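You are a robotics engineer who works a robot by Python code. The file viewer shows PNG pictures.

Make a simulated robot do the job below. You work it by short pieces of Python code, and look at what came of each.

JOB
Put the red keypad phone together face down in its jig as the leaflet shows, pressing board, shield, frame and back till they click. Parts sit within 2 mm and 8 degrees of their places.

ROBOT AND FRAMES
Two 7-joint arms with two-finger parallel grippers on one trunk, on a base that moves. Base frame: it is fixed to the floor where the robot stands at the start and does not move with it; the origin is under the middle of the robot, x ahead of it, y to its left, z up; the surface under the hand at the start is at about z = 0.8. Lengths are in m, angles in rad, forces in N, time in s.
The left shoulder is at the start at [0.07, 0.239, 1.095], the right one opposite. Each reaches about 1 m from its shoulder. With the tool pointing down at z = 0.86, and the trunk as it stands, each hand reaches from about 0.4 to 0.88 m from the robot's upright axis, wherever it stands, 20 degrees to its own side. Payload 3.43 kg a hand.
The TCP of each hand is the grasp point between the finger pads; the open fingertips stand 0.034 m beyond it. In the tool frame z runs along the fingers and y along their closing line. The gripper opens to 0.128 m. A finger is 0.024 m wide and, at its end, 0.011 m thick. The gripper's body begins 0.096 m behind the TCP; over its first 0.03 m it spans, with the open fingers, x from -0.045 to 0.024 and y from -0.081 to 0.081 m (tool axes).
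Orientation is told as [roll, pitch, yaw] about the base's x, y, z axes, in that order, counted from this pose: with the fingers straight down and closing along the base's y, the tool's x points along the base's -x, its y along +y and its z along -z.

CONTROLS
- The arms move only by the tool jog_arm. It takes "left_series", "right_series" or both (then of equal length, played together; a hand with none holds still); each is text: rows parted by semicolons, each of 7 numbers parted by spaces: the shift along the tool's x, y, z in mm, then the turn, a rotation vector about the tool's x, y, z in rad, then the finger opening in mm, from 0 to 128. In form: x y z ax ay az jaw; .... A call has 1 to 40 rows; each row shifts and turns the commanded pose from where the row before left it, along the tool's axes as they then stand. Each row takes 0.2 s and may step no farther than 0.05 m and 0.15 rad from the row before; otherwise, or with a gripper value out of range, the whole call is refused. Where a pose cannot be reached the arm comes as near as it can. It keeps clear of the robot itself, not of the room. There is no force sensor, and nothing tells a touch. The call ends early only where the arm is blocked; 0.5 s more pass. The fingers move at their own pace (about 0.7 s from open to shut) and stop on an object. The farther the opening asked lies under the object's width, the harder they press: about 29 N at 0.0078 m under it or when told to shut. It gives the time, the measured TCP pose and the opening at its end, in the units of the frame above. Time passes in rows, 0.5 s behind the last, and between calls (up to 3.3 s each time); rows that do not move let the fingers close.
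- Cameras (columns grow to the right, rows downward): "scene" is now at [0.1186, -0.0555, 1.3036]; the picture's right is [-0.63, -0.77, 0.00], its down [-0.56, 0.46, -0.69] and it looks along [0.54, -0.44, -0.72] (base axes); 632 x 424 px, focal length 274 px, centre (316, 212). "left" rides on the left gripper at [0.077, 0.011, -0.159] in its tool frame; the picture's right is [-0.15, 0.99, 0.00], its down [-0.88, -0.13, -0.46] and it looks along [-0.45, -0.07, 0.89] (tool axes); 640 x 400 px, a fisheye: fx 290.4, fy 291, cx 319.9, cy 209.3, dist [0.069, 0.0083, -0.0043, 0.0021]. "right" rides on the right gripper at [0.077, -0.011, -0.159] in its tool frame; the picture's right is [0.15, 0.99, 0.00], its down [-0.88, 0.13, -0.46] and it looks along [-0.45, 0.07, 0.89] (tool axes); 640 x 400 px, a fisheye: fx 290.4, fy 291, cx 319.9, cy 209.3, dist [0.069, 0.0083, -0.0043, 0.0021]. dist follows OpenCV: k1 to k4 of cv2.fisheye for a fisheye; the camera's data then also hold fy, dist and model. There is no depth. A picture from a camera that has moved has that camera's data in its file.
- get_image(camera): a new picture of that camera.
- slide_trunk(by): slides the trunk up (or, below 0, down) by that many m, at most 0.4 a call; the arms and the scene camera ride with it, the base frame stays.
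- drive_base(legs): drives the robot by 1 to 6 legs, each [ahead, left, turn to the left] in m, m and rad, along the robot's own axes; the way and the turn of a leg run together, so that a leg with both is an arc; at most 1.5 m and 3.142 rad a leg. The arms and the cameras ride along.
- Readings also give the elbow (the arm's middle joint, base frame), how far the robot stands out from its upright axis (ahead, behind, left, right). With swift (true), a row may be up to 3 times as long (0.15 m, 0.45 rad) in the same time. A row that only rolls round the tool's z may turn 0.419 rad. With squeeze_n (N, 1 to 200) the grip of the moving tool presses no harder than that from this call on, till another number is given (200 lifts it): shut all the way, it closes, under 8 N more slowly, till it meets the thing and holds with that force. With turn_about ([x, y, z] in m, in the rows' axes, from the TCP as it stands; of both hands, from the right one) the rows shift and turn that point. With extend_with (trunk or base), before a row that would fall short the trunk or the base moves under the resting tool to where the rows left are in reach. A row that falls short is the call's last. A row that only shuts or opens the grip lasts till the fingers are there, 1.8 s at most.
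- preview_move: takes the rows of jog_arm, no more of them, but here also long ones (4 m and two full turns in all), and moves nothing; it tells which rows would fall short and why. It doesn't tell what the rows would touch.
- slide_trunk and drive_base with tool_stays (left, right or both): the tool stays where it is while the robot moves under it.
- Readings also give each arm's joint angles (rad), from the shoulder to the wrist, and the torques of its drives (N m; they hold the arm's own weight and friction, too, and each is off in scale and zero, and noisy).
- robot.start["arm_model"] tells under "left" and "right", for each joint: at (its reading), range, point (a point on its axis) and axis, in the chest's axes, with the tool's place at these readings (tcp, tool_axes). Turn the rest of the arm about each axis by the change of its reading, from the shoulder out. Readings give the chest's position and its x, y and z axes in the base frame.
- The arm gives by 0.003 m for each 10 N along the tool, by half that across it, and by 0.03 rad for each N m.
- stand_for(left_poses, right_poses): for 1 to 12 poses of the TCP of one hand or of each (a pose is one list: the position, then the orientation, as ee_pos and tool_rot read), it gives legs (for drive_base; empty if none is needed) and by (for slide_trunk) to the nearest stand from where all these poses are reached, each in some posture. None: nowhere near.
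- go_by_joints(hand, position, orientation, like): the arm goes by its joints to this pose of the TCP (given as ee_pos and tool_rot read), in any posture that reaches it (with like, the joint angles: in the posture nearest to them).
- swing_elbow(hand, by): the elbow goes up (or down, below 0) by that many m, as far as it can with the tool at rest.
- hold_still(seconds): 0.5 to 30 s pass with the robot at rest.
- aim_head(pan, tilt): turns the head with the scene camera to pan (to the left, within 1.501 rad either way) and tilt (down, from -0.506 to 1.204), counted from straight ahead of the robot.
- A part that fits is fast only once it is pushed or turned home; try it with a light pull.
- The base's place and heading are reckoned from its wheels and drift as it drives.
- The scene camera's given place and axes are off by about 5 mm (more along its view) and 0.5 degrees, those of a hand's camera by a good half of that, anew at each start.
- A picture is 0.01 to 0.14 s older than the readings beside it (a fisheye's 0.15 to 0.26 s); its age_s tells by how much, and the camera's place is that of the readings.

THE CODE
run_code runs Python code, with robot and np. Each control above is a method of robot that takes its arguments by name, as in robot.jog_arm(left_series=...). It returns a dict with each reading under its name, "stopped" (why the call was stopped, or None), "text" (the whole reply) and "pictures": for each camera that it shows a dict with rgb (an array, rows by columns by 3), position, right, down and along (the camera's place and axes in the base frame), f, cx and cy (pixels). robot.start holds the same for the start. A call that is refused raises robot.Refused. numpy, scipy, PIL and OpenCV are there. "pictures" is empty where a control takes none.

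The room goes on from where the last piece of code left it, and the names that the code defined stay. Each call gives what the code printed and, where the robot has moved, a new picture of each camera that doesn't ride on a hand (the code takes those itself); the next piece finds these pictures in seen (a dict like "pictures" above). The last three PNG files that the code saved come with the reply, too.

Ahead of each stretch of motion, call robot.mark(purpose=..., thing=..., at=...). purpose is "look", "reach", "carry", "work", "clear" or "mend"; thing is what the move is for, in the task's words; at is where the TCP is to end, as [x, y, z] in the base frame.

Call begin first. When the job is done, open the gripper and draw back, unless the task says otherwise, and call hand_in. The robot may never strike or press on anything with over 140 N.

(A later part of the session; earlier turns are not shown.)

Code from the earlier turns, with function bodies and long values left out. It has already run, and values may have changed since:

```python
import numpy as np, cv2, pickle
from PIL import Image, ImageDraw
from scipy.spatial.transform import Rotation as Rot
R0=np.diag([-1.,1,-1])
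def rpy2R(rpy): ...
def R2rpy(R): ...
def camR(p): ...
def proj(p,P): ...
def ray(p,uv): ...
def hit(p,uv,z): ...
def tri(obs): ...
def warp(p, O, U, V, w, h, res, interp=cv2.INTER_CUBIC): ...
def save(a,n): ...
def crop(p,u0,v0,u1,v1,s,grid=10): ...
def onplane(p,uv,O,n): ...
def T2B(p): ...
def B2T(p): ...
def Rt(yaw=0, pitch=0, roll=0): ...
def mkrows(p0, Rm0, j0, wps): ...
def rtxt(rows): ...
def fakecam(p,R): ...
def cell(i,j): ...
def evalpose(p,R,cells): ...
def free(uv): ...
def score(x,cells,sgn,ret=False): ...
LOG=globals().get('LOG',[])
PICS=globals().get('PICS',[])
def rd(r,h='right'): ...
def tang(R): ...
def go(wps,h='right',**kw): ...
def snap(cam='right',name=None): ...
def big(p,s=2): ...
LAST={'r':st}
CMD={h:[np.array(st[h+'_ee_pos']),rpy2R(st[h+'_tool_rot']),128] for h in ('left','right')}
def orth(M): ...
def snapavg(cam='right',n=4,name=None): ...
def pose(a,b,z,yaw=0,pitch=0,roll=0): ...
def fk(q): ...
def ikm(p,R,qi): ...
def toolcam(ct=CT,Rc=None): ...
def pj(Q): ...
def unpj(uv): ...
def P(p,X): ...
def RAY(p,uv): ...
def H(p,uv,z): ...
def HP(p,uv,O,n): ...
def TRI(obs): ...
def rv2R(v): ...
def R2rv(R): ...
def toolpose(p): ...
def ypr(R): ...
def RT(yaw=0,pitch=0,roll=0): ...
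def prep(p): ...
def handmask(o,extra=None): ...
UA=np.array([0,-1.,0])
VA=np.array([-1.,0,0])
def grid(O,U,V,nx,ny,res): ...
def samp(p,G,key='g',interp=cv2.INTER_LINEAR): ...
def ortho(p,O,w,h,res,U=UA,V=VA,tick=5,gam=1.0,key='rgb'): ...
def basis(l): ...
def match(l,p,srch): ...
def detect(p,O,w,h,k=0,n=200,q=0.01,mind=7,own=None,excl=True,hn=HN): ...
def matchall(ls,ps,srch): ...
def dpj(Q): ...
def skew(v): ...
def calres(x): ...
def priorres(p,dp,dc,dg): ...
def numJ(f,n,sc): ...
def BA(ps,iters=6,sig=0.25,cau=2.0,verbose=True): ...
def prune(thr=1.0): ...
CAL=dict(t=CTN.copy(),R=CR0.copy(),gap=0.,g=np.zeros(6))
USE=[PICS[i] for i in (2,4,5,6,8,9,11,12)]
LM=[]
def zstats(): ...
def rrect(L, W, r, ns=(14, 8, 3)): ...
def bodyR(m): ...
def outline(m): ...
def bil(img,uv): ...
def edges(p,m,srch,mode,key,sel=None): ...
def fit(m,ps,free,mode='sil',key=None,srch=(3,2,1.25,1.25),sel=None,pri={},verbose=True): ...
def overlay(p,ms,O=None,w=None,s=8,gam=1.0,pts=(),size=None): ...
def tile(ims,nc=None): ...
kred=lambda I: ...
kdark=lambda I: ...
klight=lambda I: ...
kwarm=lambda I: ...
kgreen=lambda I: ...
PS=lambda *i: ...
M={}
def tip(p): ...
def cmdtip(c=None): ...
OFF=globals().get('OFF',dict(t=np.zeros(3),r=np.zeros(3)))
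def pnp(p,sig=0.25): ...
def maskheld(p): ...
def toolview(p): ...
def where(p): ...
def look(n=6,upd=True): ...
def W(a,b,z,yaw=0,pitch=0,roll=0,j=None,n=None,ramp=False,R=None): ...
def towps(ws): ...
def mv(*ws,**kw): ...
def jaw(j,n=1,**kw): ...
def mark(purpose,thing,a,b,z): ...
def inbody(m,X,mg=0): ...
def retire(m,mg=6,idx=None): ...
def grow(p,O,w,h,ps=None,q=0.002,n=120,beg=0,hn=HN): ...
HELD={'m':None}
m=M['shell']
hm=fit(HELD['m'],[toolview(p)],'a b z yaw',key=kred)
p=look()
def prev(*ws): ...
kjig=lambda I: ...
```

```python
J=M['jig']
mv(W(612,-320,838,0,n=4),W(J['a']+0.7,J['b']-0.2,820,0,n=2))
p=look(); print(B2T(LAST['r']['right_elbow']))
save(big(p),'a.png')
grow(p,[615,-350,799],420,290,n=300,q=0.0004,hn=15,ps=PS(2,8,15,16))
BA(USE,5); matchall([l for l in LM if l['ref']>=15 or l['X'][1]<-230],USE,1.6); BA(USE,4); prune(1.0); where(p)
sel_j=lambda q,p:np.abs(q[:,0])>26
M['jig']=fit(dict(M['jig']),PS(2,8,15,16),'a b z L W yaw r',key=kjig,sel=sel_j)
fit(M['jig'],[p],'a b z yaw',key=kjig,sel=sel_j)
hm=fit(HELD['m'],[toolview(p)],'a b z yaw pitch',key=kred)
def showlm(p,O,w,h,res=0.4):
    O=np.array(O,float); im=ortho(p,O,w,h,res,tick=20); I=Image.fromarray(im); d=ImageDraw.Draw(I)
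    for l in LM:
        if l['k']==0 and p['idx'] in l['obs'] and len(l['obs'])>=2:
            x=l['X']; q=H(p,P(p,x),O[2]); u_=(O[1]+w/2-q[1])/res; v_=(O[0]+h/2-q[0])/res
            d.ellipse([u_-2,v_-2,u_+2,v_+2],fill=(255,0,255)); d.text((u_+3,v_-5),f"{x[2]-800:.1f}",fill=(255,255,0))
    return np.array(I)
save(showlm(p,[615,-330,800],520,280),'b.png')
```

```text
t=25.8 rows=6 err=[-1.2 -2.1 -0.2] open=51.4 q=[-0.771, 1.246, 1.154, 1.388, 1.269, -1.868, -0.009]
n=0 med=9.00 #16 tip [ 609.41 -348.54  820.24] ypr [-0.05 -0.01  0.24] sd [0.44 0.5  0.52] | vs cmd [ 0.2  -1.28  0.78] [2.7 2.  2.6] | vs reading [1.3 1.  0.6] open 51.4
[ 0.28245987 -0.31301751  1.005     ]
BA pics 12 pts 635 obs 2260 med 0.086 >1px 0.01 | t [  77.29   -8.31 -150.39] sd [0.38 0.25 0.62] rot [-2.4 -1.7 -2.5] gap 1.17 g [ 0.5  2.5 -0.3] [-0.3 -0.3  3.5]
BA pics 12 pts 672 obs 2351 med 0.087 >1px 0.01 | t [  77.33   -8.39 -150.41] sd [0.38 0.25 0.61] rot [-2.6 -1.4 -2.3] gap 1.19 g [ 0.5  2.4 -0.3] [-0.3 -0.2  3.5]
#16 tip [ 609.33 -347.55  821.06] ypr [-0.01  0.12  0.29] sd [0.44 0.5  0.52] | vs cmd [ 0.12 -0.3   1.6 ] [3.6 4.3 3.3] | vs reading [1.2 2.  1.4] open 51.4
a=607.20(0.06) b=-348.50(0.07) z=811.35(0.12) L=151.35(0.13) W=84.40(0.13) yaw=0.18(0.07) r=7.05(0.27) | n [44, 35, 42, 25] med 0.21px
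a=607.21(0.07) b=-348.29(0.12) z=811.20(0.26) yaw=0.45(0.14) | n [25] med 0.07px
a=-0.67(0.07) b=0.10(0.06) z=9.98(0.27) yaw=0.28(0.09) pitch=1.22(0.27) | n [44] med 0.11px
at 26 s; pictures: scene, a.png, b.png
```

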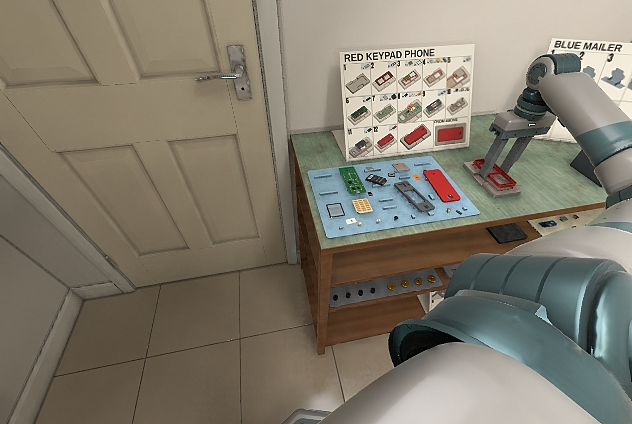

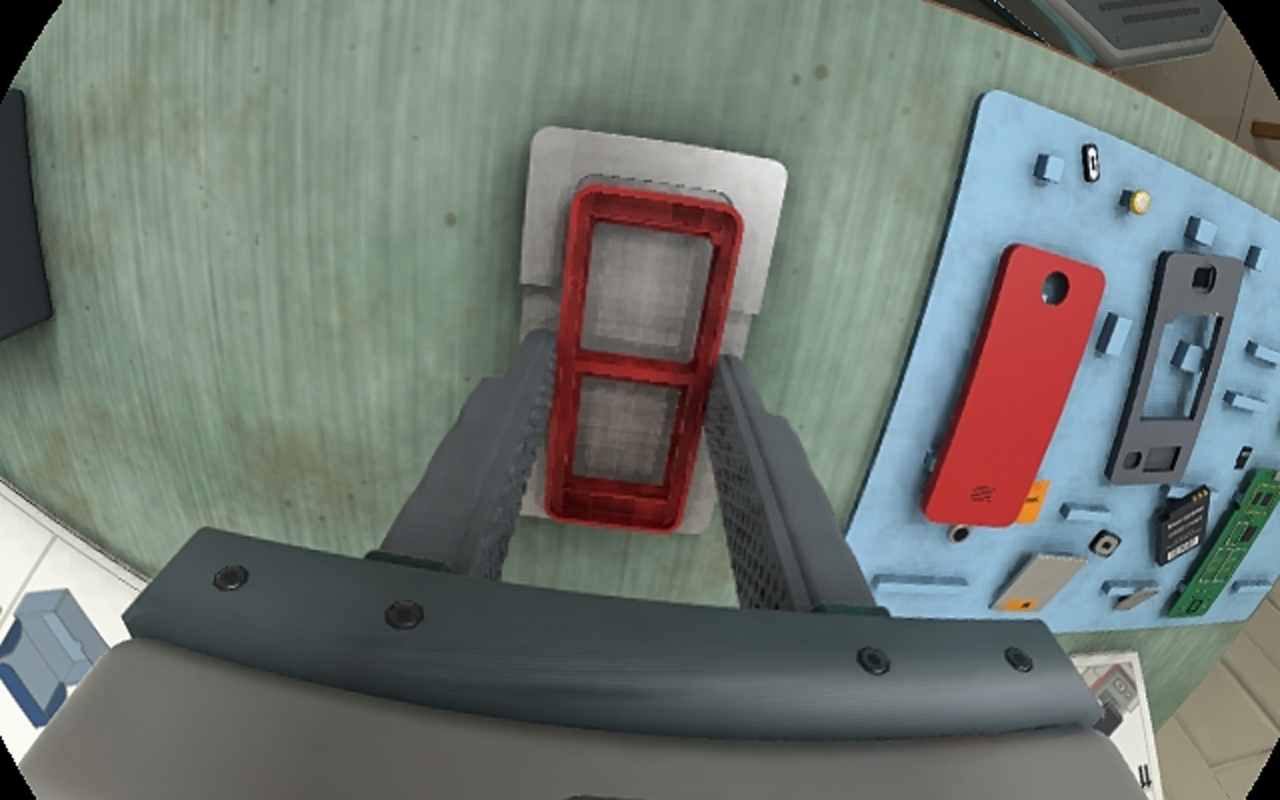

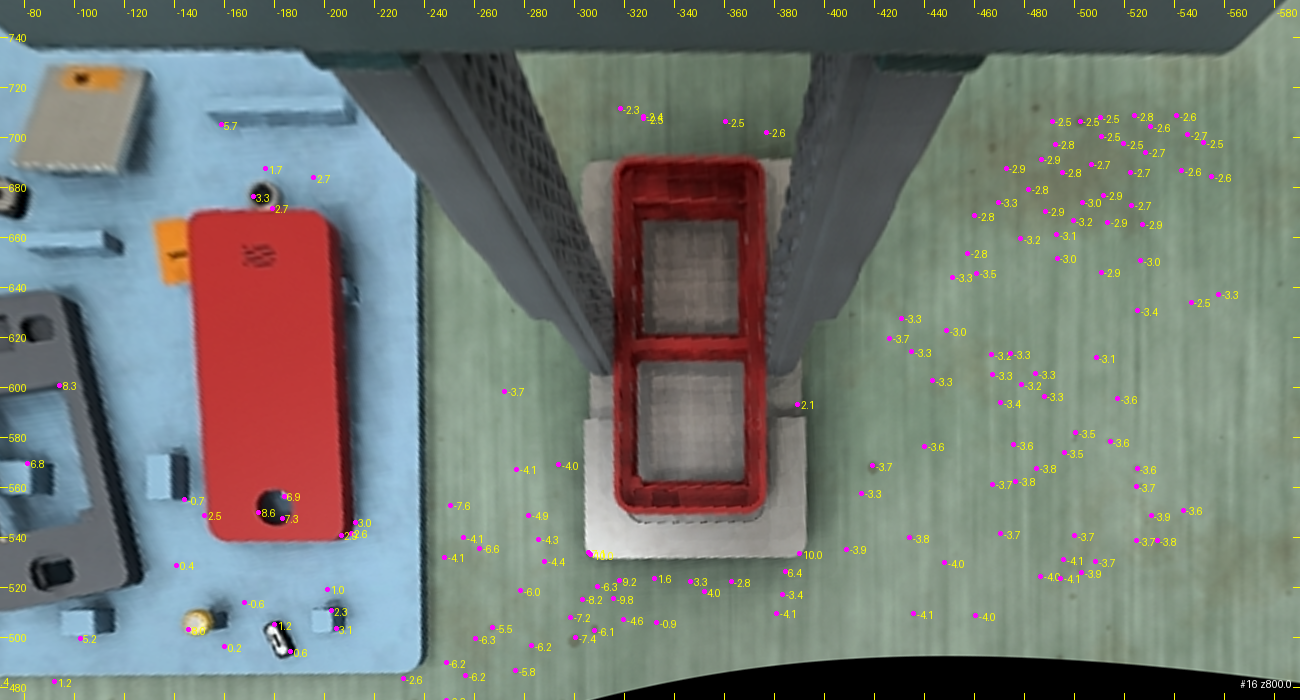

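```python
src=open('lib4.py').read()
src=src.replace("Vb+=np.eye(3)/60**2\n","Vb+=W0[:,:,None]*np.eye(3)\n").replace("((X-X0)/60**2).ravel()","((X-X0)*W0).ravel()")
src=src.replace("s6=[1e-3]*3+[1e-5]*3\n","s6=[1e-3]*3+[1e-5]*3\n    W0=np.full((m,3),1/60**2); pl=np.array([l.get('pl')=='T' for l in ls]); W0[pl,2]=1/0.03**2; X0[pl,2]=ZT\n")
src=src.replace("    c=cv2.matchTemplate(I,T,","    if l.get('pl'):\n        Tb=cv2.GaussianBlur(samp(ref,G,interp=cv2.INTER_CUBIC),(0,0),0.8); T=(Tb-cv2.GaussianBlur(Tb,(0,0),7))[s:-s,s:-s]; I=I-cv2.GaussianBlur(I,(0,0),7)\n    c=cv2.matchTemplate(I,T,")
src=src.replace("if c[j,i]<0.85 or","if c[j,i]<(0.72 if l.get('pl') else 0.85) or").replace("if ev[1]>-0.004: return None","if ev[1]>(-0.008 if l.get('pl') else -0.004): return None")
open('lib4.py','w').write(src); exec(src)
ZT=798.0
def ontable(X,mg=12):
    a,b=X[:2]
    if not(475<a<760 and -590<b<175): return False
    if 485-mg<a<742+mg and -237-mg<b<160+mg: return False
    if abs(a-607.5)<76+mg+4 and abs(b+348)<42+mg+8: return False
    return True
LM[:]=[l for l in LM if l['k']==1 or (485<l['X'][0]<742 and -237<l['X'][1]<160)]
def tablegrid(p,step=13,hn=16):
    new=[]
    for a in np.arange(480,760,step):
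        for b in np.arange(-585,175,step):
            X=np.array([a,b,ZT])
            if not ontable(X): continue
            uv=P(p,X)
            if not(8<uv[0]<632 and 8<uv[1]<392): continue
            if samp(p,grid(X,UA,VA,9,9,2.0),'mask',cv2.INTER_NEAREST).min()==0 or np.linalg.norm(X-p['C'])>330: continue
            new.append(dict(X=X.copy(),X0=X.copy(),k=0,ref=p['idx'],obs={p['idx']:uv},beg=0,end=10**6,own=None,hn=hn,pl='T'))
    LM.extend(new); return new
n=tablegrid(PICS[16]); print(len(n),matchall(n,PS(2,8,15),3.5))
BA(USE,8,sig=0.4); 
for it in range(2):
    matchall([l for l in LM if l['X'][1]<-60],USE,1.6); BA(USE,5)
prune(1.0); BA(USE,3)
for q in USE: print(q['idx'],sum(q['idx'] in l['obs'] and len(l['obs'])>1 for l in LM),priorres(q,np.zeros(6),np.zeros(6),np.zeros(6)).round(1))
where(p)
M['jig']=fit(dict(M['jig']),PS(2,8,15,16),'a b z L W yaw r',key=kjig,sel=sel_j)
for q in PS(2,8,15,16): fit(M['jig'],[q],'a b yaw',key=kjig,sel=sel_j)
save(showlm(p,[615,-330,798],520,280),'b.png')
```

```text
234 282
BA pics 12 pts 638 obs 2259 med 0.081 >1px 0.00 | t [  76.66   -8.4  -151.83] sd [0.3  0.24 0.38] rot [ 3.1 -0.9 -1.4] gap 1.71 g [ 1.4  2.5 -0.3] [-0.1 -0.2  4. ]
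BA pics 12 pts 647 obs 2329 med 0.081 >1px 0.01 | t [  76.51   -8.4  -151.66] sd [0.26 0.22 0.35] rot [ 3.6 -0.8 -1.6] gap 1.61 g [ 1.4  2.5 -0.4] [-0.2  0.   3.9]
BA pics 12 pts 649 obs 2339 med 0.082 >1px 0.01 | t [  76.51   -8.39 -151.61] sd [0.26 0.22 0.35] rot [ 3.5 -0.8 -1.7] gap 1.58 g [ 1.4  2.5 -0.4] [-0.3  0.1  3.9]
BA pics 12 pts 649 obs 2333 med 0.081 >1px 0.00 | t [  76.5    -8.39 -151.62] sd [0.26 0.22 0.35] rot [ 3.6 -0.8 -1.7] gap 1.59 g [ 1.4  2.5 -0.4] [-0.3  0.1  3.9]
2 264 [-0.4 -0.7  0.1 -0.6 -1.2  0.2]
4 170 [ 1.8 -1.2 -0.8  0.6 -0.1  0.2]
5 146 [ 0.8 -0.8 -1.4  0.7  0.4 -1.2]
6 165 [-0.5  0.9  1.   0.2 -0.7 -0.8]
8 223 [-0.7  0.1 -0.2 -0.7  0.4  0.2]
9 244 [-0.9  1.8  0.2  1.6 -0.2  0.1]
11 231 [ 0.1  0.7 -0.1 -0.4  0.2 -0. ]
12 163 [ 0.8 -0.6  0.5  0.4  0.4 -0.1]
13 136 [-0.1 -2.   0.7  0.5  0.7  0.5]
14 124 [-1.8  0.3 -1.5 -0.5 -0.3  0. ]
15 259 [-0.6 -1.6 -1.   0.3  0.4  0.6]
16 208 [ 1.5  2.9  3.1 -2.1  0.4  0.3]
#16 tip [ 609.17 -347.32  821.86] ypr [-0.04  0.13  0.38] sd [0.44 0.5  0.52] | vs cmd [-0.05 -0.06  2.41] [5.1 4.5 2.8] | vs reading [1.  2.2 2.2] open 51.4
a=606.47(0.06) b=-348.18(0.07) z=812.73(0.13) L=150.96(0.13) W=84.45(0.13) yaw=0.26(0.07) r=6.83(0.26) | n [44, 34, 41, 25] med 0.21px
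a=606.49(0.14) b=-348.26(0.16) yaw=0.22(0.19) | n [44] med 0.30px
a=606.53(0.09) b=-348.75(0.18) yaw=0.41(0.19) | n [35] med 0.12px
a=606.43(0.07) b=-348.05(0.12) yaw=0.30(0.13) | n [41] med 0.16px
a=606.47(0.07) b=-348.08(0.11) yaw=0.36(0.13) | n [25] med 0.07px
at 26 s; pictures: b.png
```

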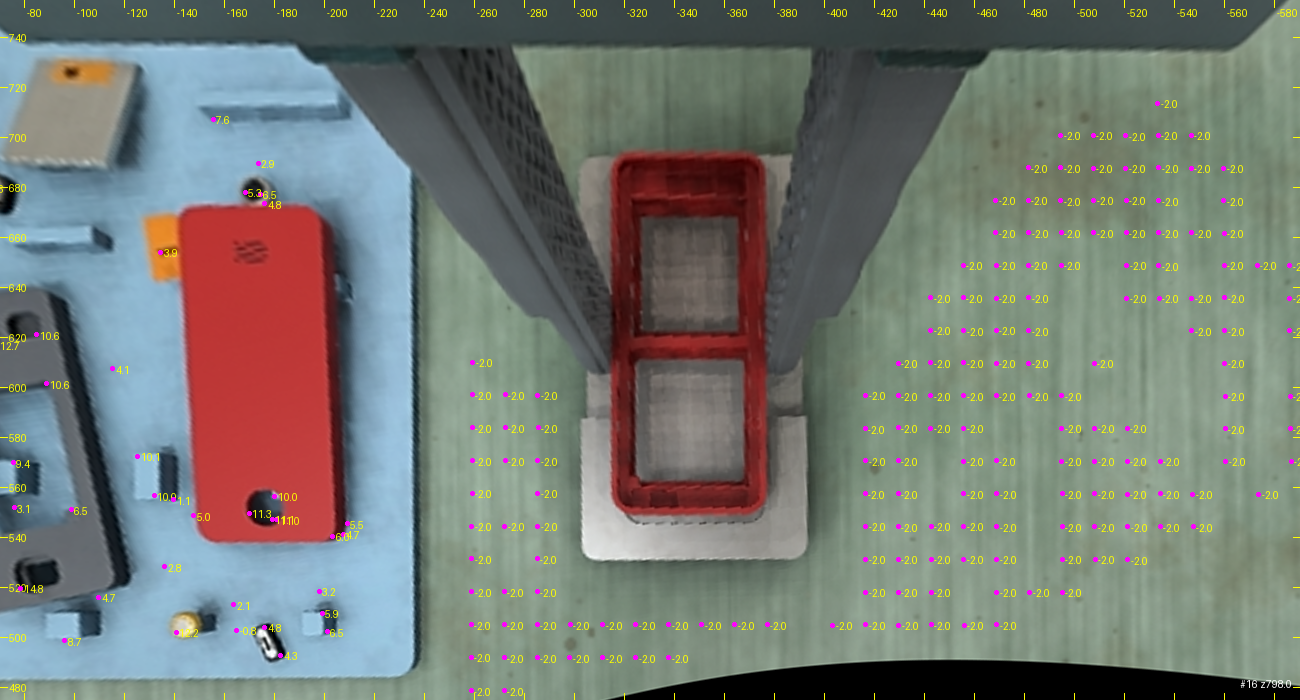

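```python
src=open('lib4.py').read()
src=src.replace("def priorres(p,dp,dc,dg):","def priorres(p,dp,dc,dg,dh=np.zeros(3)):")
src=src.replace("    return np.r_[(t-pp)/SP","    h=CAL['h']+dh; Rg=rv2R([h[1],h[2],0]); c=np.array([600,-100,850.]); pp=Rg@(pp-c)+c+[0,0,h[0]]; pR=Rg@pR\n    return np.r_[(t-pp)/SP")
src=src.replace("N=6*n+13","N=6*n+16")
old=src[src.index("            k=18 if p['grp']"):src.index("        r0,J=numJ(calres")]
new="""            k=21 if p['grp']==0 else 15
            r0,J=numJ(lambda x:priorres(p,x[:6],x[6:12],x[15:] if k==21 else None,x[12:15]),k,s6*2+[1e-3,1e-5,1e-5]+s6)
            ix=np.r_[6*i:6*i+6,6*n:6*n+6,6*n+13:6*n+16,6*n+7:6*n+13][:k]; Hh[np.ix_(ix,ix)]+=J.T@J; b[ix]+=J.T@r0
        sg=np.array([5,.002,.002]); ix=np.r_[6*n+13:6*n+16]; Hh[ix,ix]+=1/sg**2; b[ix]+=CAL['h']/sg**2
"""
src=src.replace(old,new).replace("CAL['g']=CAL['g']+c[7:]","CAL['g']=CAL['g']+c[7:13]; CAL['h']=CAL['h']+c[13:]").replace("""{(CAL['g'][3:]*1000).round(1)}")""","""{(CAL['g'][3:]*1000).round(1)} h {(CAL['h']*[1,1000,1000]).round(2)}")""")
open('lib4.py','w').write(src); exec(src); CAL['h']=np.zeros(3)
n=tablegrid(PICS[8],step=16); n=[l for l in n]; print(len(n),matchall(n,USE,2))
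BA(USE,6); matchall(LM,USE,1.6); BA(USE,6); prune(1.0); BA(USE,3)
for q in USE: print(q['idx'],sum(q['idx'] in l['obs'] and len(l['obs'])>1 for l in LM),priorres(q,np.zeros(6),np.zeros(6),np.zeros(6)).round(1))
print(calres(np.zeros(7)).round(1))
e,er=where(p); OFF['t']=e; OFF['r']=er
M['jig']=fit(dict(M['jig']),PS(2,8,15,16),'a b z L W yaw r',key=kjig,sel=sel_j)
M['shell']=fit(M['shell'],PS(6,8,9,11,12,13),'a b z h L W r yaw',key=kred)
hm=fit(dict(M['shell'],a=0,b=0,z=8.5,yaw=0),[toolview(p)],'a b z yaw',key=kred)
hm=fit(dict(M['shell'],a=0,b=0,z=8.5,yaw=0),[toolview(p)],'a b z yaw pitch',key=kred)
J=M['jig']
save(tile([ortho(q,np.array([J['a']+30,J['b'],J['z']]),96,100,0.14) for q in PS(8,15)]),'a.png')
print([q['C'].round(1) for q in PS(8,15)])
```

```text
0 0
BA pics 12 pts 649 obs 2333 med 0.081 >1px 0.00 | t [  76.79   -8.44 -151.05] sd [0.32 0.24 0.56] rot [ 1.2 -0.7 -1.8] gap 1.38 g [ 1.1  2.5 -0.4] [-0.2 -0.   3.7] h [ 0.6  -0.77  2.99]
BA pics 12 pts 649 obs 2373 med 0.082 >1px 0.01 | t [  76.79   -8.44 -151.04] sd [0.32 0.24 0.56] rot [ 1.1 -0.8 -1.7] gap 1.38 g [ 1.   2.5 -0.4] [-0.3  0.   3.7] h [ 0.56 -1.03  2.8 ]
BA pics 12 pts 649 obs 2356 med 0.081 >1px 0.00 | t [  76.77   -8.43 -151.04] sd [0.32 0.24 0.56] rot [ 1.2 -0.8 -1.7] gap 1.37 g [ 1.   2.5 -0.4] [-0.2 -0.   3.7] h [ 0.56 -1.01  2.84]
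2 265 [-0.5 -0.9 -0.1 -0.  -1.   0.1]
4 169 [ 1.5 -1.3 -0.7  0.6  0.   0.3]
5 145 [ 0.5 -0.8 -1.3  0.6  0.5 -1.1]
6 162 [-0.6  0.9  1.   0.1 -0.7 -0.7]
8 226 [-0.4  0.2 -0.4 -0.8  0.3  0.1]
9 246 [-0.5  1.9  0.2  1.6 -0.2 -0. ]
11 230 [-0.1  0.8 -0.1 -0.4  0.  -0. ]
12 161 [ 0.7 -0.6  0.6  0.4  0.2 -0.1]
13 136 [ 0.  -1.9  0.8  0.6  0.5  0.5]
14 125 [-1.7  0.4 -1.5 -0.4 -0.3  0. ]
15 261 [-0.7 -1.7 -1.3  0.2  0.3  0.6]
16 230 [ 1.6  2.8  2.7 -2.2  0.4  0.3]
[-0.1  0.7  1.9  0.2 -0.1 -0.3  1.4  0.2 -0.4  0.9  0.5  0.  -0.3 -0.4
  1.3 -0.3  0.2 -0.3  0.4 -0.  -0.5 -0.2  0.2]
#16 tip [ 609.12 -347.46  822.36] ypr [-0.04  0.3   0.34] sd [0.44 0.5  0.52] | vs cmd [-0.09 -0.21  2.91] [4.5 7.4 2.7] | vs reading [1.  2.  2.7] open 51.4
a=606.60(0.06) b=-348.31(0.07) z=812.73(0.13) L=151.01(0.13) W=84.50(0.13) yaw=0.26(0.07) r=6.81(0.26) | n [44, 34, 41, 25] med 0.20px
a=668.51(0.05) b=123.89(0.03) z=818.74(0.11) h=8.61(0.19) L=121.91(0.11) W=52.02(0.08) r=6.96(0.16) yaw=0.33(0.05) | n [25, 28, 42, 42, 56, 56] med 0.14px
a=-0.90(0.07) b=0.13(0.05) z=8.93(0.14) yaw=0.19(0.08) | n [45] med 0.10px
a=-0.85(0.07) b=0.13(0.05) z=9.19(0.26) yaw=0.19(0.08) pitch=0.34(0.26) | n [45] med 0.10px
[array([ 539. ,  -26. , 1057.2]), array([ 545.9, -178.7, 1038.6])]
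at 26 s; pictures: a.png
```

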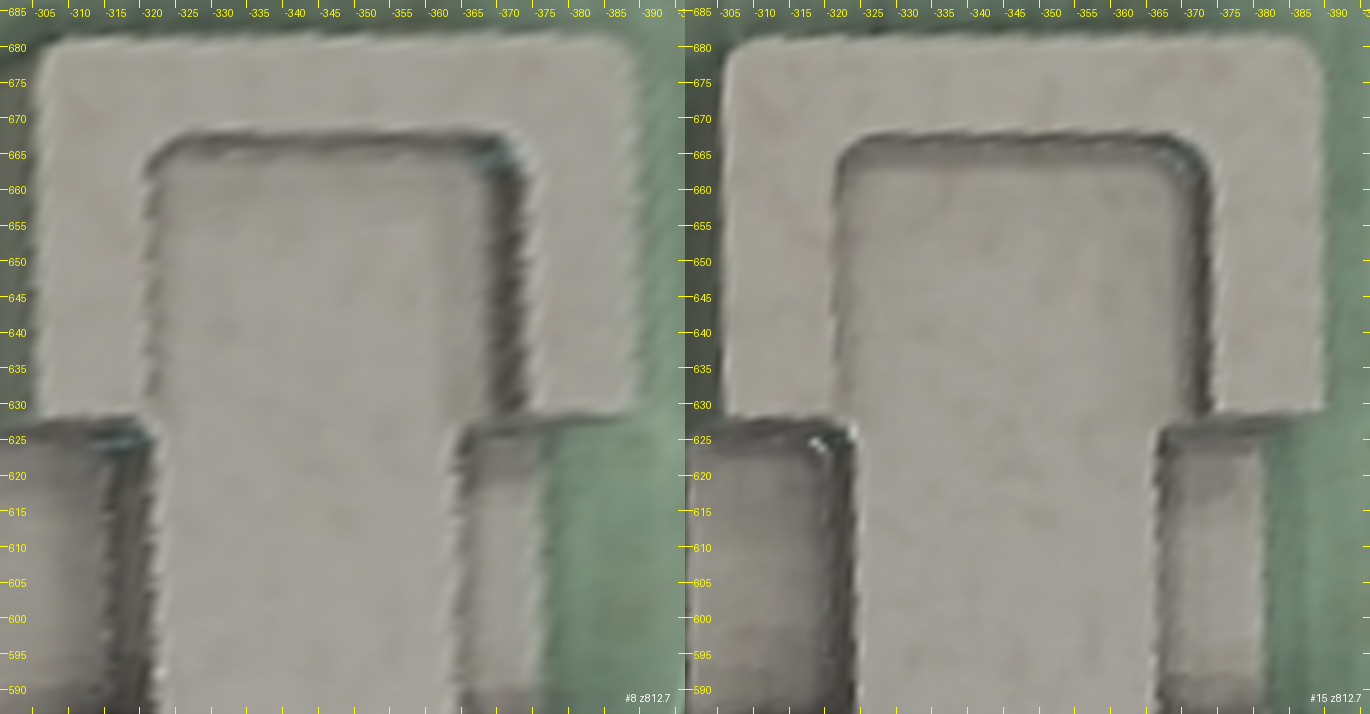

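```python
HELD['m']=hm=dict(hm,z=9.0,pitch=0.3,a=-0.87)
lib7=r'''
def tipfor(t,hm=None):
    # tip pose that puts the held model hm at pose t
    hm=hm or HELD['m']; Rw=bodyR(t)@bodyR(hm).T
    return np.array([t['a'],t['b'],t['z']])-Rw@np.array([hm['a'],hm['b'],hm['z']]),Rw@R0
def WP(t,dz=0,j=None,n=None,da=0,db=0):
    x,R=tipfor(t); return W(*(x+[da,db,dz]),R=R,j=j,n=n)
def heldworld(p,hm=None):
    hm=hm or HELD['m']; t,R=tip(p); Rw=R@R0; c=t+Rw@np.array([hm['a'],hm['b'],hm['z']])
    e=Rot.from_matrix(Rw@bodyR(hm)).as_euler('xyz',degrees=True)
    return dict(hm,a=c[0],b=c[1],z=c[2],roll=e[0],pitch=e[1],yaw=e[2])
def toheld(p,m):
    t,R=tip(p); Rw=R@R0; c=Rw.T@(np.array([m['a'],m['b'],m['z']])-t); e=Rot.from_matrix(Rw.T@bodyR(m)).as_euler('xyz',degrees=True)
    return dict(m,a=c[0],b=c[1],z=c[2],roll=e[0],pitch=e[1],yaw=e[2])
def pm(m,t=None):
    ks=('a','b','z','yaw','pitch','roll')
    print(' '.join(f"{k}={m.get(k,0):.2f}" for k in ks),'' if t is None else '| off '+' '.join(f"{k}={(m.get(k,0)-t.get(k,0)) if k in 'abz' else (m.get(k,0)-t.get(k,0)+180)%360-180:.2f}" for k in ks))
'''
open('lib7.py','w').write(lib7); exec(lib7)
T=dict(a=J['a'],b=J['b'],z=818.0,yaw=J['yaw'])
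mv(WP(T,dz=5.3,n=2))
p=look(); pm(heldworld(p),T)
fit(M['jig'],[p],'a b yaw',key=kjig,sel=sel_j)
save(overlay(p,[heldworld(p),dict(J,col=(0,0,255))],w=95,size=1000,gam=.8),'a.png')
```

```text
t=26.7 rows=2 err=[-0.4  0.7  2.2] open=51.4 q=[-0.77, 1.227, 1.148, 1.412, 1.257, -1.848, -0.003]
n=203 med=0.09 #17 tip [ 607.78 -350.33  813.44] ypr [-0.03 -0.47 -0.51] sd [0.02 0.02 0.03] | vs cmd [ 0.17 -2.1   2.05] [-4.5  4.4  0.9] | vs reading [ 0.7 -2.3  0.6] open 51.4
a=606.84 b=-350.12 z=822.43 yaw=0.16 pitch=-0.17 roll=-0.51 | off a=0.23 b=-1.81 z=4.43 yaw=-0.10 pitch=-0.17 roll=-0.51
a=606.64(0.06) b=-348.15(0.14) yaw=0.40(0.16) | n [32] med 0.14px
at 27 s; pictures: scene, a.png
```

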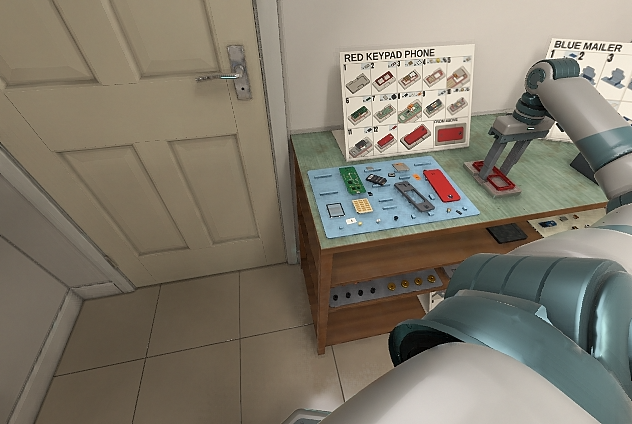

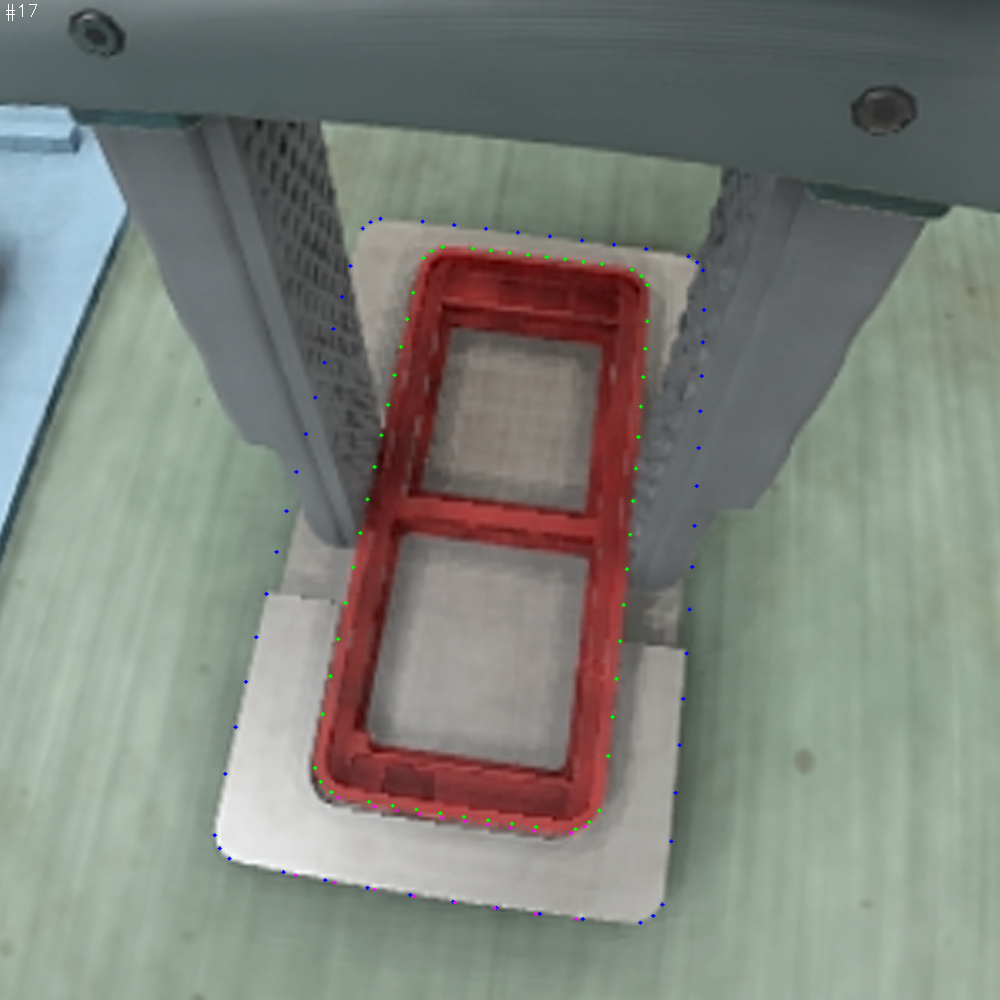

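```python
lib8=r'''
def nudge(da=0,db=0,dz=0,dyaw=0,j=None,n=1,dpitch=0,droll=0,then=(),**kw):
    t,R=cmdtip(); t=t+OFF['t']; R=rv2R(OFF['r'])@R
    R=rv2R(np.radians([droll,dpitch,dyaw]))@R; t=t+[da,db,dz]; ws=[W(*t,R=R,j=j,n=n)]
    for d in then: t=t+d[:3]; ws.append(W(*t,R=R,j=d[3] if len(d)>3 else None,n=d[4] if len(d)>4 else None))
    return mv(*ws,**kw)
'''
open('lib8.py','w').write(lib8); exec(lib8)
nudge(-0.2,1.8,0)
p=look(); pm(heldworld(p),T)
```

```text
t=27.3 rows=1 err=[ 0.3 -0.2  0. ] open=51.4 q=[-0.768, 1.227, 1.143, 1.414, 1.258, -1.847, 0.0]
n=205 med=0.10 #18 tip [ 607.16 -349.51  812.43] ypr [-0.   -0.44 -0.3 ] sd [0.02 0.02 0.03] | vs cmd [-0.25 -3.08  1.04] [-0.7  5.   1.5] | vs reading [-0.4 -2.8  0.4] open 51.4
a=606.22 b=-349.34 z=821.42 yaw=0.19 pitch=-0.14 roll=-0.30 | off a=-0.39 b=-1.03 z=3.42 yaw=-0.07 pitch=-0.14 roll=-0.30
at 27 s; pictures: scene
```

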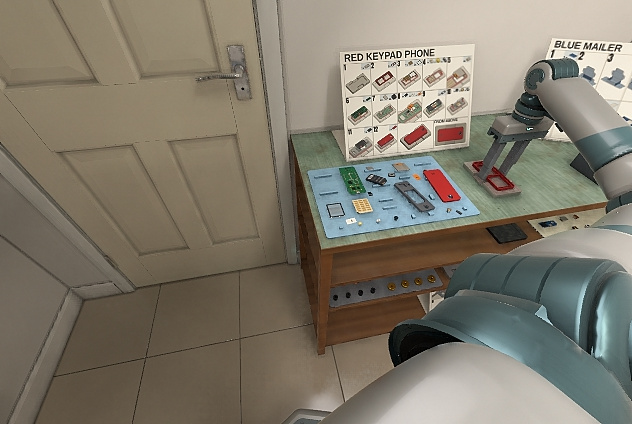

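```python
p=look(); pm(heldworld(p),T)
print(p['position'],PICS[-2]['position'])
hm2=fit(HELD['m'],[toolview(p)],'a b z yaw',key=kred)
save(tile([ortho(p,np.array([J['a']-45,J['b'],J['z']]),90,70,0.08)]),'a.png')
```

```text
n=207 med=0.10 #19 tip [ 607.16 -349.51  812.43] ypr [-0.   -0.44 -0.3 ] sd [0.02 0.02 0.03] | vs cmd [-0.25 -3.08  1.04] [-0.7  5.1  1.5] | vs reading [-0.4 -2.8  0.4] open 51.4
a=606.23 b=-349.34 z=821.43 yaw=0.19 pitch=-0.14 roll=-0.30 | off a=-0.38 b=-1.03 z=3.43 yaw=-0.07 pitch=-0.14 roll=-0.30
[ 0.3462 -0.5354  1.0044] [ 0.3462 -0.5354  1.0044]
a=-0.89(0.07) b=0.14(0.05) z=9.14(0.14) yaw=0.17(0.08) | n [45] med 0.07px
at 27 s; pictures: a.png
```

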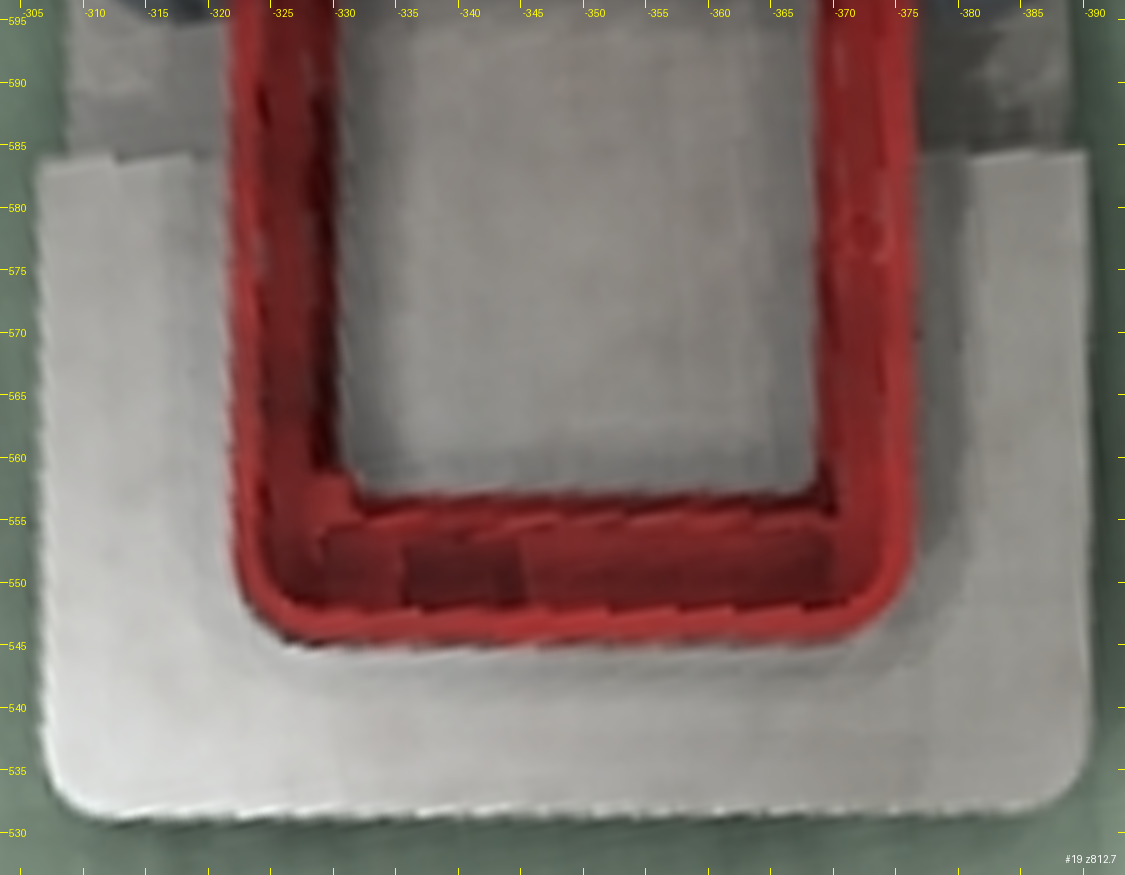

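```python
USE.remove(p)
nudge(0.3,1.1,0,then=[(0,0,-2.0)])
p=look(); pm(heldworld(p),T)
hm2=fit(HELD['m'],[toolview(p)],'a b z yaw',key=kred)
fit(M['jig'],[p],'a b yaw',key=kjig,sel=sel_j)
```

```text
Traceback (most recent call last):
  File "code33", line 2, in <module>
    USE.remove(p)
    ~~~~~~~~~~^^^
ValueError: The truth value of an array with more than one element is ambiguous. Use a.any() or a.all()
at 27 s; pictures: none, as the robot has not moved
```

```python
USE.pop()
nudge(0.3,1.1,0,then=[(0,0,-2.0)])
p=look(); pm(heldworld(p),T)
hm2=fit(HELD['m'],[toolview(p)],'a b z yaw',key=kred)
fit(M['jig'],[p],'a b yaw',key=kjig,sel=sel_j)
```

```text
t=27.9 rows=2 err=[-1.  -0.4  1.9] open=51.4 q=[-0.768, 1.225, 1.143, 1.421, 1.257, -1.847, 0.0]
n=204 med=0.10 #20 tip [ 607.38 -347.98  812.15] ypr [ 0.05 -0.62 -0.29] sd [0.02 0.02 0.03] | vs cmd [-0.33 -2.66  2.75] [-0.6  1.9  2.4] | vs reading [ 0.2 -2.6  1. ] open 51.4
a=606.42 b=-347.81 z=821.13 yaw=0.24 pitch=-0.31 roll=-0.29 | off a=-0.19 b=0.50 z=3.13 yaw=-0.02 pitch=-0.31 roll=-0.29
a=-0.89(0.07) b=0.11(0.05) z=9.12(0.14) yaw=0.18(0.08) | n [45] med 0.09px
a=606.62(0.07) b=-348.21(0.11) yaw=0.34(0.13) | n [33] med 0.15px
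at 28 s; pictures: scene
```

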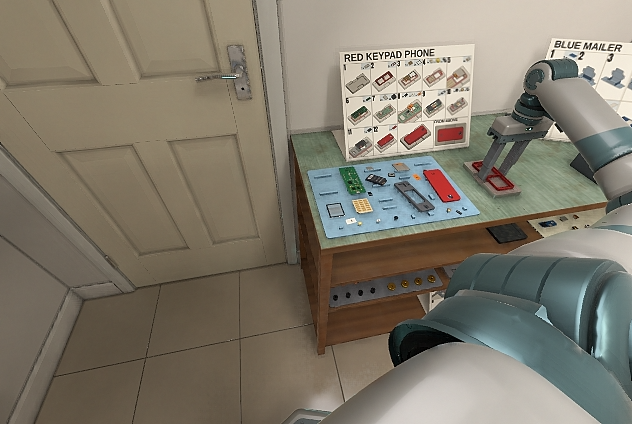

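```python
tq=lambda r:np.array(r['right_joint torques'])
for l in LOG[-5:]: print(l[4]['right_joint torques'])
nudge(0.2,-0.5,-2.0)
print(LAST['r']['right_joint torques'])
p=look(); pm(heldworld(p),T)
hm2=fit(HELD['m'],[toolview(p)],'a b z yaw',key=kred)
fit(M['jig'],[p],'a b yaw',key=kjig,sel=sel_j)
```

```text
[7.93, 24.97, 9.29, 3.68, 0.27, -0.27, -0.04]
[2.54, 22.65, 8.37, 5.2, 0.08, -0.29, -0.04]
[3.56, 23.0, 8.12, 4.63, 0.2, -0.42, -0.15]
[4.08, 22.2, 9.26, 5.39, 0.19, -0.26, -0.1]
[2.75, 21.38, 8.2, 5.56, 0.67, -0.54, 0.14]
t=28.5 rows=1 err=[-1.5 -0.4  2.2] open=51.4 q=[-0.768, 1.225, 1.136, 1.417, 1.258, -1.841, 0.0]
[3.8, 22.61, 7.39, 5.08, 0.98, -0.4, 0.06]
n=208 med=0.10 #21 tip [ 607.22 -347.84  810.69] ypr [ 0.2  -0.53 -0.36] sd [0.02 0.02 0.03] | vs cmd [-0.69 -2.01  3.3 ] [-1.8  3.5  5.1] | vs reading [ 1.  -1.8  0.8] open 51.4
a=606.27 b=-347.66 z=819.68 yaw=0.39 pitch=-0.22 roll=-0.36 | off a=-0.34 b=0.65 z=1.68 yaw=0.13 pitch=-0.22 roll=-0.36
a=-0.81(0.07) b=0.10(0.05) z=9.03(0.14) yaw=0.19(0.08) | n [45] med 0.05px
a=606.69(0.06) b=-348.19(0.11) yaw=0.35(0.13) | n [33] med 0.16px
at 28 s; pictures: scene
```

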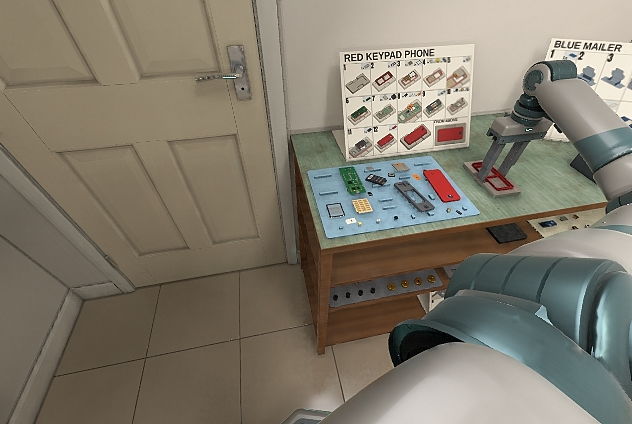

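```python
nudge(0.2,-0.4,-2.2)
p=look(); pm(heldworld(p),T)
mark("clear","front shell",607,-348,840)
jaw(60)
HELD['m']=None
nudge(0,0,30,j=60,n=2)
p=look()
sh=fit(dict(M['shell'],a=J['a'],b=J['b'],z=818,yaw=J['yaw'],h=5),[p],'a b z yaw',key=kred); pm(sh,T)
save(overlay(p,[sh],w=85,size=1100,gam=.7),'a.png')
```

```text
t=28.9 rows=1 err=[-1.5 -0.1  4.1] open=51.4 q=[-0.766, 1.227, 1.133, 1.412, 1.26, -1.841, -0.002]
n=205 med=0.09 #22 tip [ 607.3  -347.84  809.09] ypr [ 0.18 -0.43 -0.32] sd [0.02 0.02 0.03] | vs cmd [-0.81 -1.61  3.89] [-1.1  5.2  4.8] | vs reading [ 0.1 -1.4 -0.5] open 51.4
a=606.36 b=-347.66 z=818.08 yaw=0.38 pitch=-0.12 roll=-0.32 | off a=-0.24 b=0.65 z=0.08 yaw=0.12 pitch=-0.12 roll=-0.32
t=29.6 open=60.2 stopped=None
t=30.5 rows=2 err=[-1.1 -2.1  1.6] open=60.2 q=[-0.773, 1.246, 1.19, 1.407, 1.262, -1.892, -0.002]
n=221 med=0.09 #23 tip [ 607.76 -348.89  832.31] ypr [-0.09 -0.47 -0.14] sd [0.03 0.03 0.03] | vs cmd [-0.35 -2.66 -2.89] [2.  4.5 0. ] | vs reading [ 0.7 -0.6 -3.9] open 60.2
a=606.20(0.07) b=-347.79(0.04) z=818.17(0.16) yaw=0.39(0.07) | n [56] med 0.07px
a=606.20 b=-347.79 z=818.17 yaw=0.39 pitch=0.00 roll=0.00 | off a=-0.40 b=0.52 z=0.17 yaw=0.13 pitch=0.00 roll=0.00
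at 30 s; pictures: scene, a.png
```

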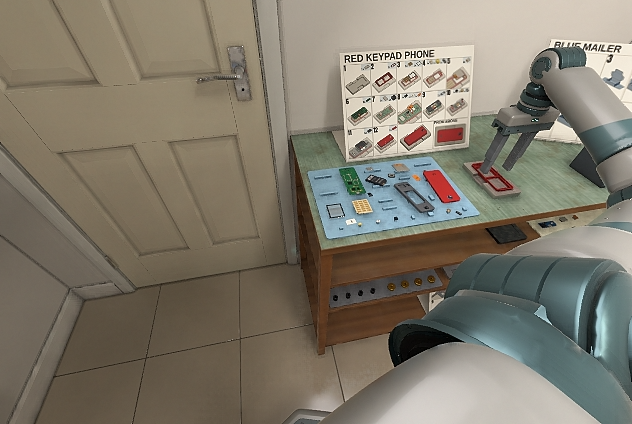

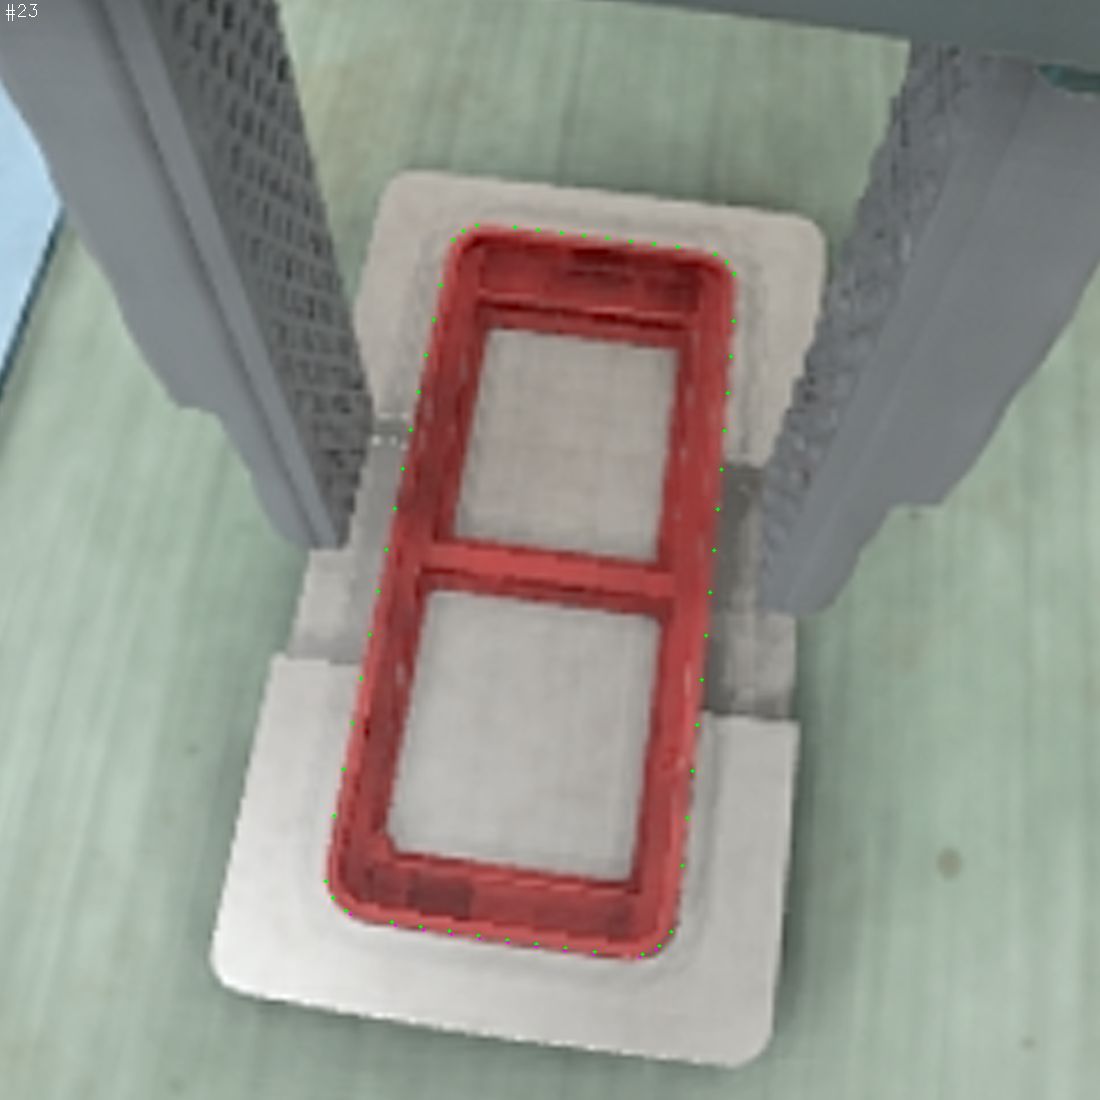

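```python
print(p['age_s'],B2T(p['position'])*1000,p['C'])
r=robot.hold_still(seconds=0.5); LAST['r']=r; print(r['t'],r['right_joint angles'],(B2T(np.array(r['right_ee_pos'])-CMD['right'][0])*1000).round(1))
p=look()
print(p['age_s'],B2T(p['position'])*1000,p['C'])
```

```text
0.254 [ 528.42325004 -358.85588865 1027.5       ] [ 529.46297636 -356.74638533 1016.7317348 ]
31.0 [-0.773, 1.246, 1.19, 1.407, 1.262, -1.892, -0.002] [-1.  -2.1  1.8]
n=222 med=0.10 #24 tip [ 607.89 -349.26  836.11] ypr [-0.1  -0.35 -0.16] sd [0.03 0.03 0.03] | vs cmd [-0.23 -3.03  0.92] [ 1.7  6.6 -0.1] | vs reading [ 0.8 -1.  -0.3] open 60.2
0.229 [ 528.51530052 -358.81681554 1027.7       ] [ 529.96974581 -357.03697431 1020.70222513]
at 31 s; pictures: scene
```

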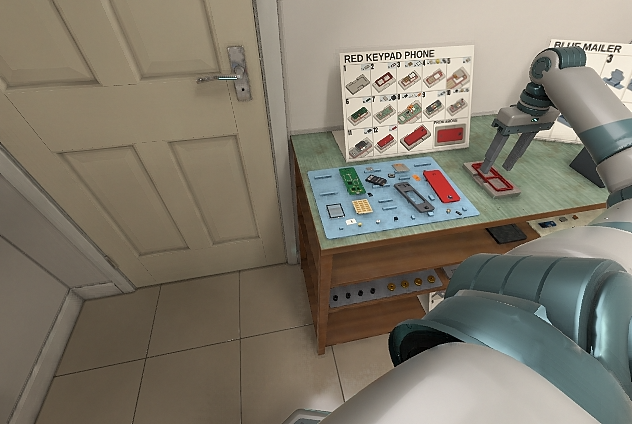

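```python
src=open('lib6.py').read()
src=src.replace("def mv(*ws,**kw):\n    wps=towps(ws); rows,p,R,j=mkrows(*CMD['right'],wps)\n    if len(rows)>3:","def mv(*ws,rest=2,**kw):\n    wps=towps(ws); rows,p,R,j=mkrows(*CMD['right'],wps); rows+=[[0]*6+[j]]*rest\n    if len(rows)>5:")
open('lib6.py','w').write(src); exec(src)
src=open('lib4.py').read()
src=src.replace("return np.r_[(t-pp)/SP,R2rv(pR.T@R)/SR]","return np.r_[(t-pp)/SP,R2rv(pR.T@R)/SR]*p.get('pw',1)")
open('lib4.py','w').write(src); exec(src)
for i in (16,17,23): PICS[i]['pw']=0.15
BA(USE,5); prune(); 
M['shell']=fit(M['shell'],PS(6,8,9,11,12,13),'a b z L W r yaw',key=kred)
M['jig']=fit(dict(M['jig']),PS(2,8,15,16,17,24),'a b z L W yaw r',key=kjig,sel=sel_j)
SH=fit(dict(M['shell'],a=J['a'],b=J['b'],z=818,yaw=J['yaw'],h=5),[PICS[24]],'a b z yaw',key=kred)
def inframe(p,m):
    R=bodyR(m); return dict(p,C=R.T@(p['C']-[m['a'],m['b'],m['z']]),Rc=R.T@p['Rc'])
SV={i:inframe(PICS[i],M['shell']) for i in (6,8,9,11,12,13)}; SV[24]=inframe(PICS[24],SH); SV[14]=inframe(toolview(PICS[14]),hm); SV[22]=inframe(toolview(PICS[22]),hm)
for k,v in SV.items(): print(k,v['C'].round(0))
def enh(im,lo=60,hi=190):
    r=im[...,0].astype(float); g=np.clip((r-lo)/(hi-lo),0,1)*255; out=np.dstack([g,g*.8+im[...,1]*.2,g*.7+im[...,2]*.3]).astype(np.uint8)
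    t=(im[...,0]>240)&(im[...,1]>240); out[t]=im[t]; return out
save(tile([ortho(SV[i],np.array([0,0,-6.]),58,128,0.12,gam=.7) for i in (13,11,24)]),'a.png')
M['keypad']=fit(dict(a=562,b=54,z=812.5,h=2.5,L=47,W=41,r=2,yaw=0),PS(8,9,11,15),'a b z h L W yaw',key=kred)
M['window']=fit(dict(a=561,b=125,z=810.5,h=1,L=46,W=38,r=1,yaw=0),PS(8,9,11,15),'a b z L W yaw',key=kdark)
save(tile([overlay(q,M[k],size=400) for k in ('keypad','window') for q in PS(8,9,15)],3),'b.png')
```

```text
BA pics 19 pts 703 obs 4243 med 0.070 >1px 0.01 | t [  76.57   -8.25 -150.97] sd [0.31 0.22 0.56] rot [ 2.  -1.6 -1.3] gap 1.30 g [ 0.8  3.5 -0.4] [-0.5 -0.   3.8] h [-0.49 -0.58  1.98]
a=668.25(0.05) b=124.05(0.03) z=818.66(0.08) L=121.44(0.09) W=51.82(0.07) r=6.94(0.15) yaw=0.31(0.05) | n [25, 28, 42, 42, 56, 56] med 0.12px
a=606.26(0.05) b=-346.44(0.05) z=812.75(0.12) L=150.37(0.11) W=84.26(0.10) yaw=0.27(0.06) r=6.69(0.17) | n [44, 34, 41, 25, 32, 36] med 0.19px
a=605.86(0.07) b=-345.97(0.04) z=818.17(0.16) yaw=0.33(0.08) | n [56] med 0.08px
6 [ -67. -181.  130.]
8 [-130. -149.  238.]
9 [-96. -65. 228.]
11 [-96. -67. 227.]
12 [-73. -10. 209.]
13 [-76.  -9. 179.]
24 [-76.  -9. 202.]
14 [-77.  -8. 176.]
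22 [-77.  -8. 176.]
a=561.67(0.03) b=53.40(0.03) z=812.36(0.12) h=0.48(0.18) L=47.06(0.07) W=41.10(0.07) yaw=0.32(0.11) | n [53, 53, 53, 56] med 0.10px
a=561.17(0.03) b=123.29(0.06) z=811.55(0.13) L=46.20(0.07) W=37.88(0.07) yaw=0.31(0.12) | n [56, 56, 56, 56] med 0.18px
at 31 s; pictures: a.png, b.png
```

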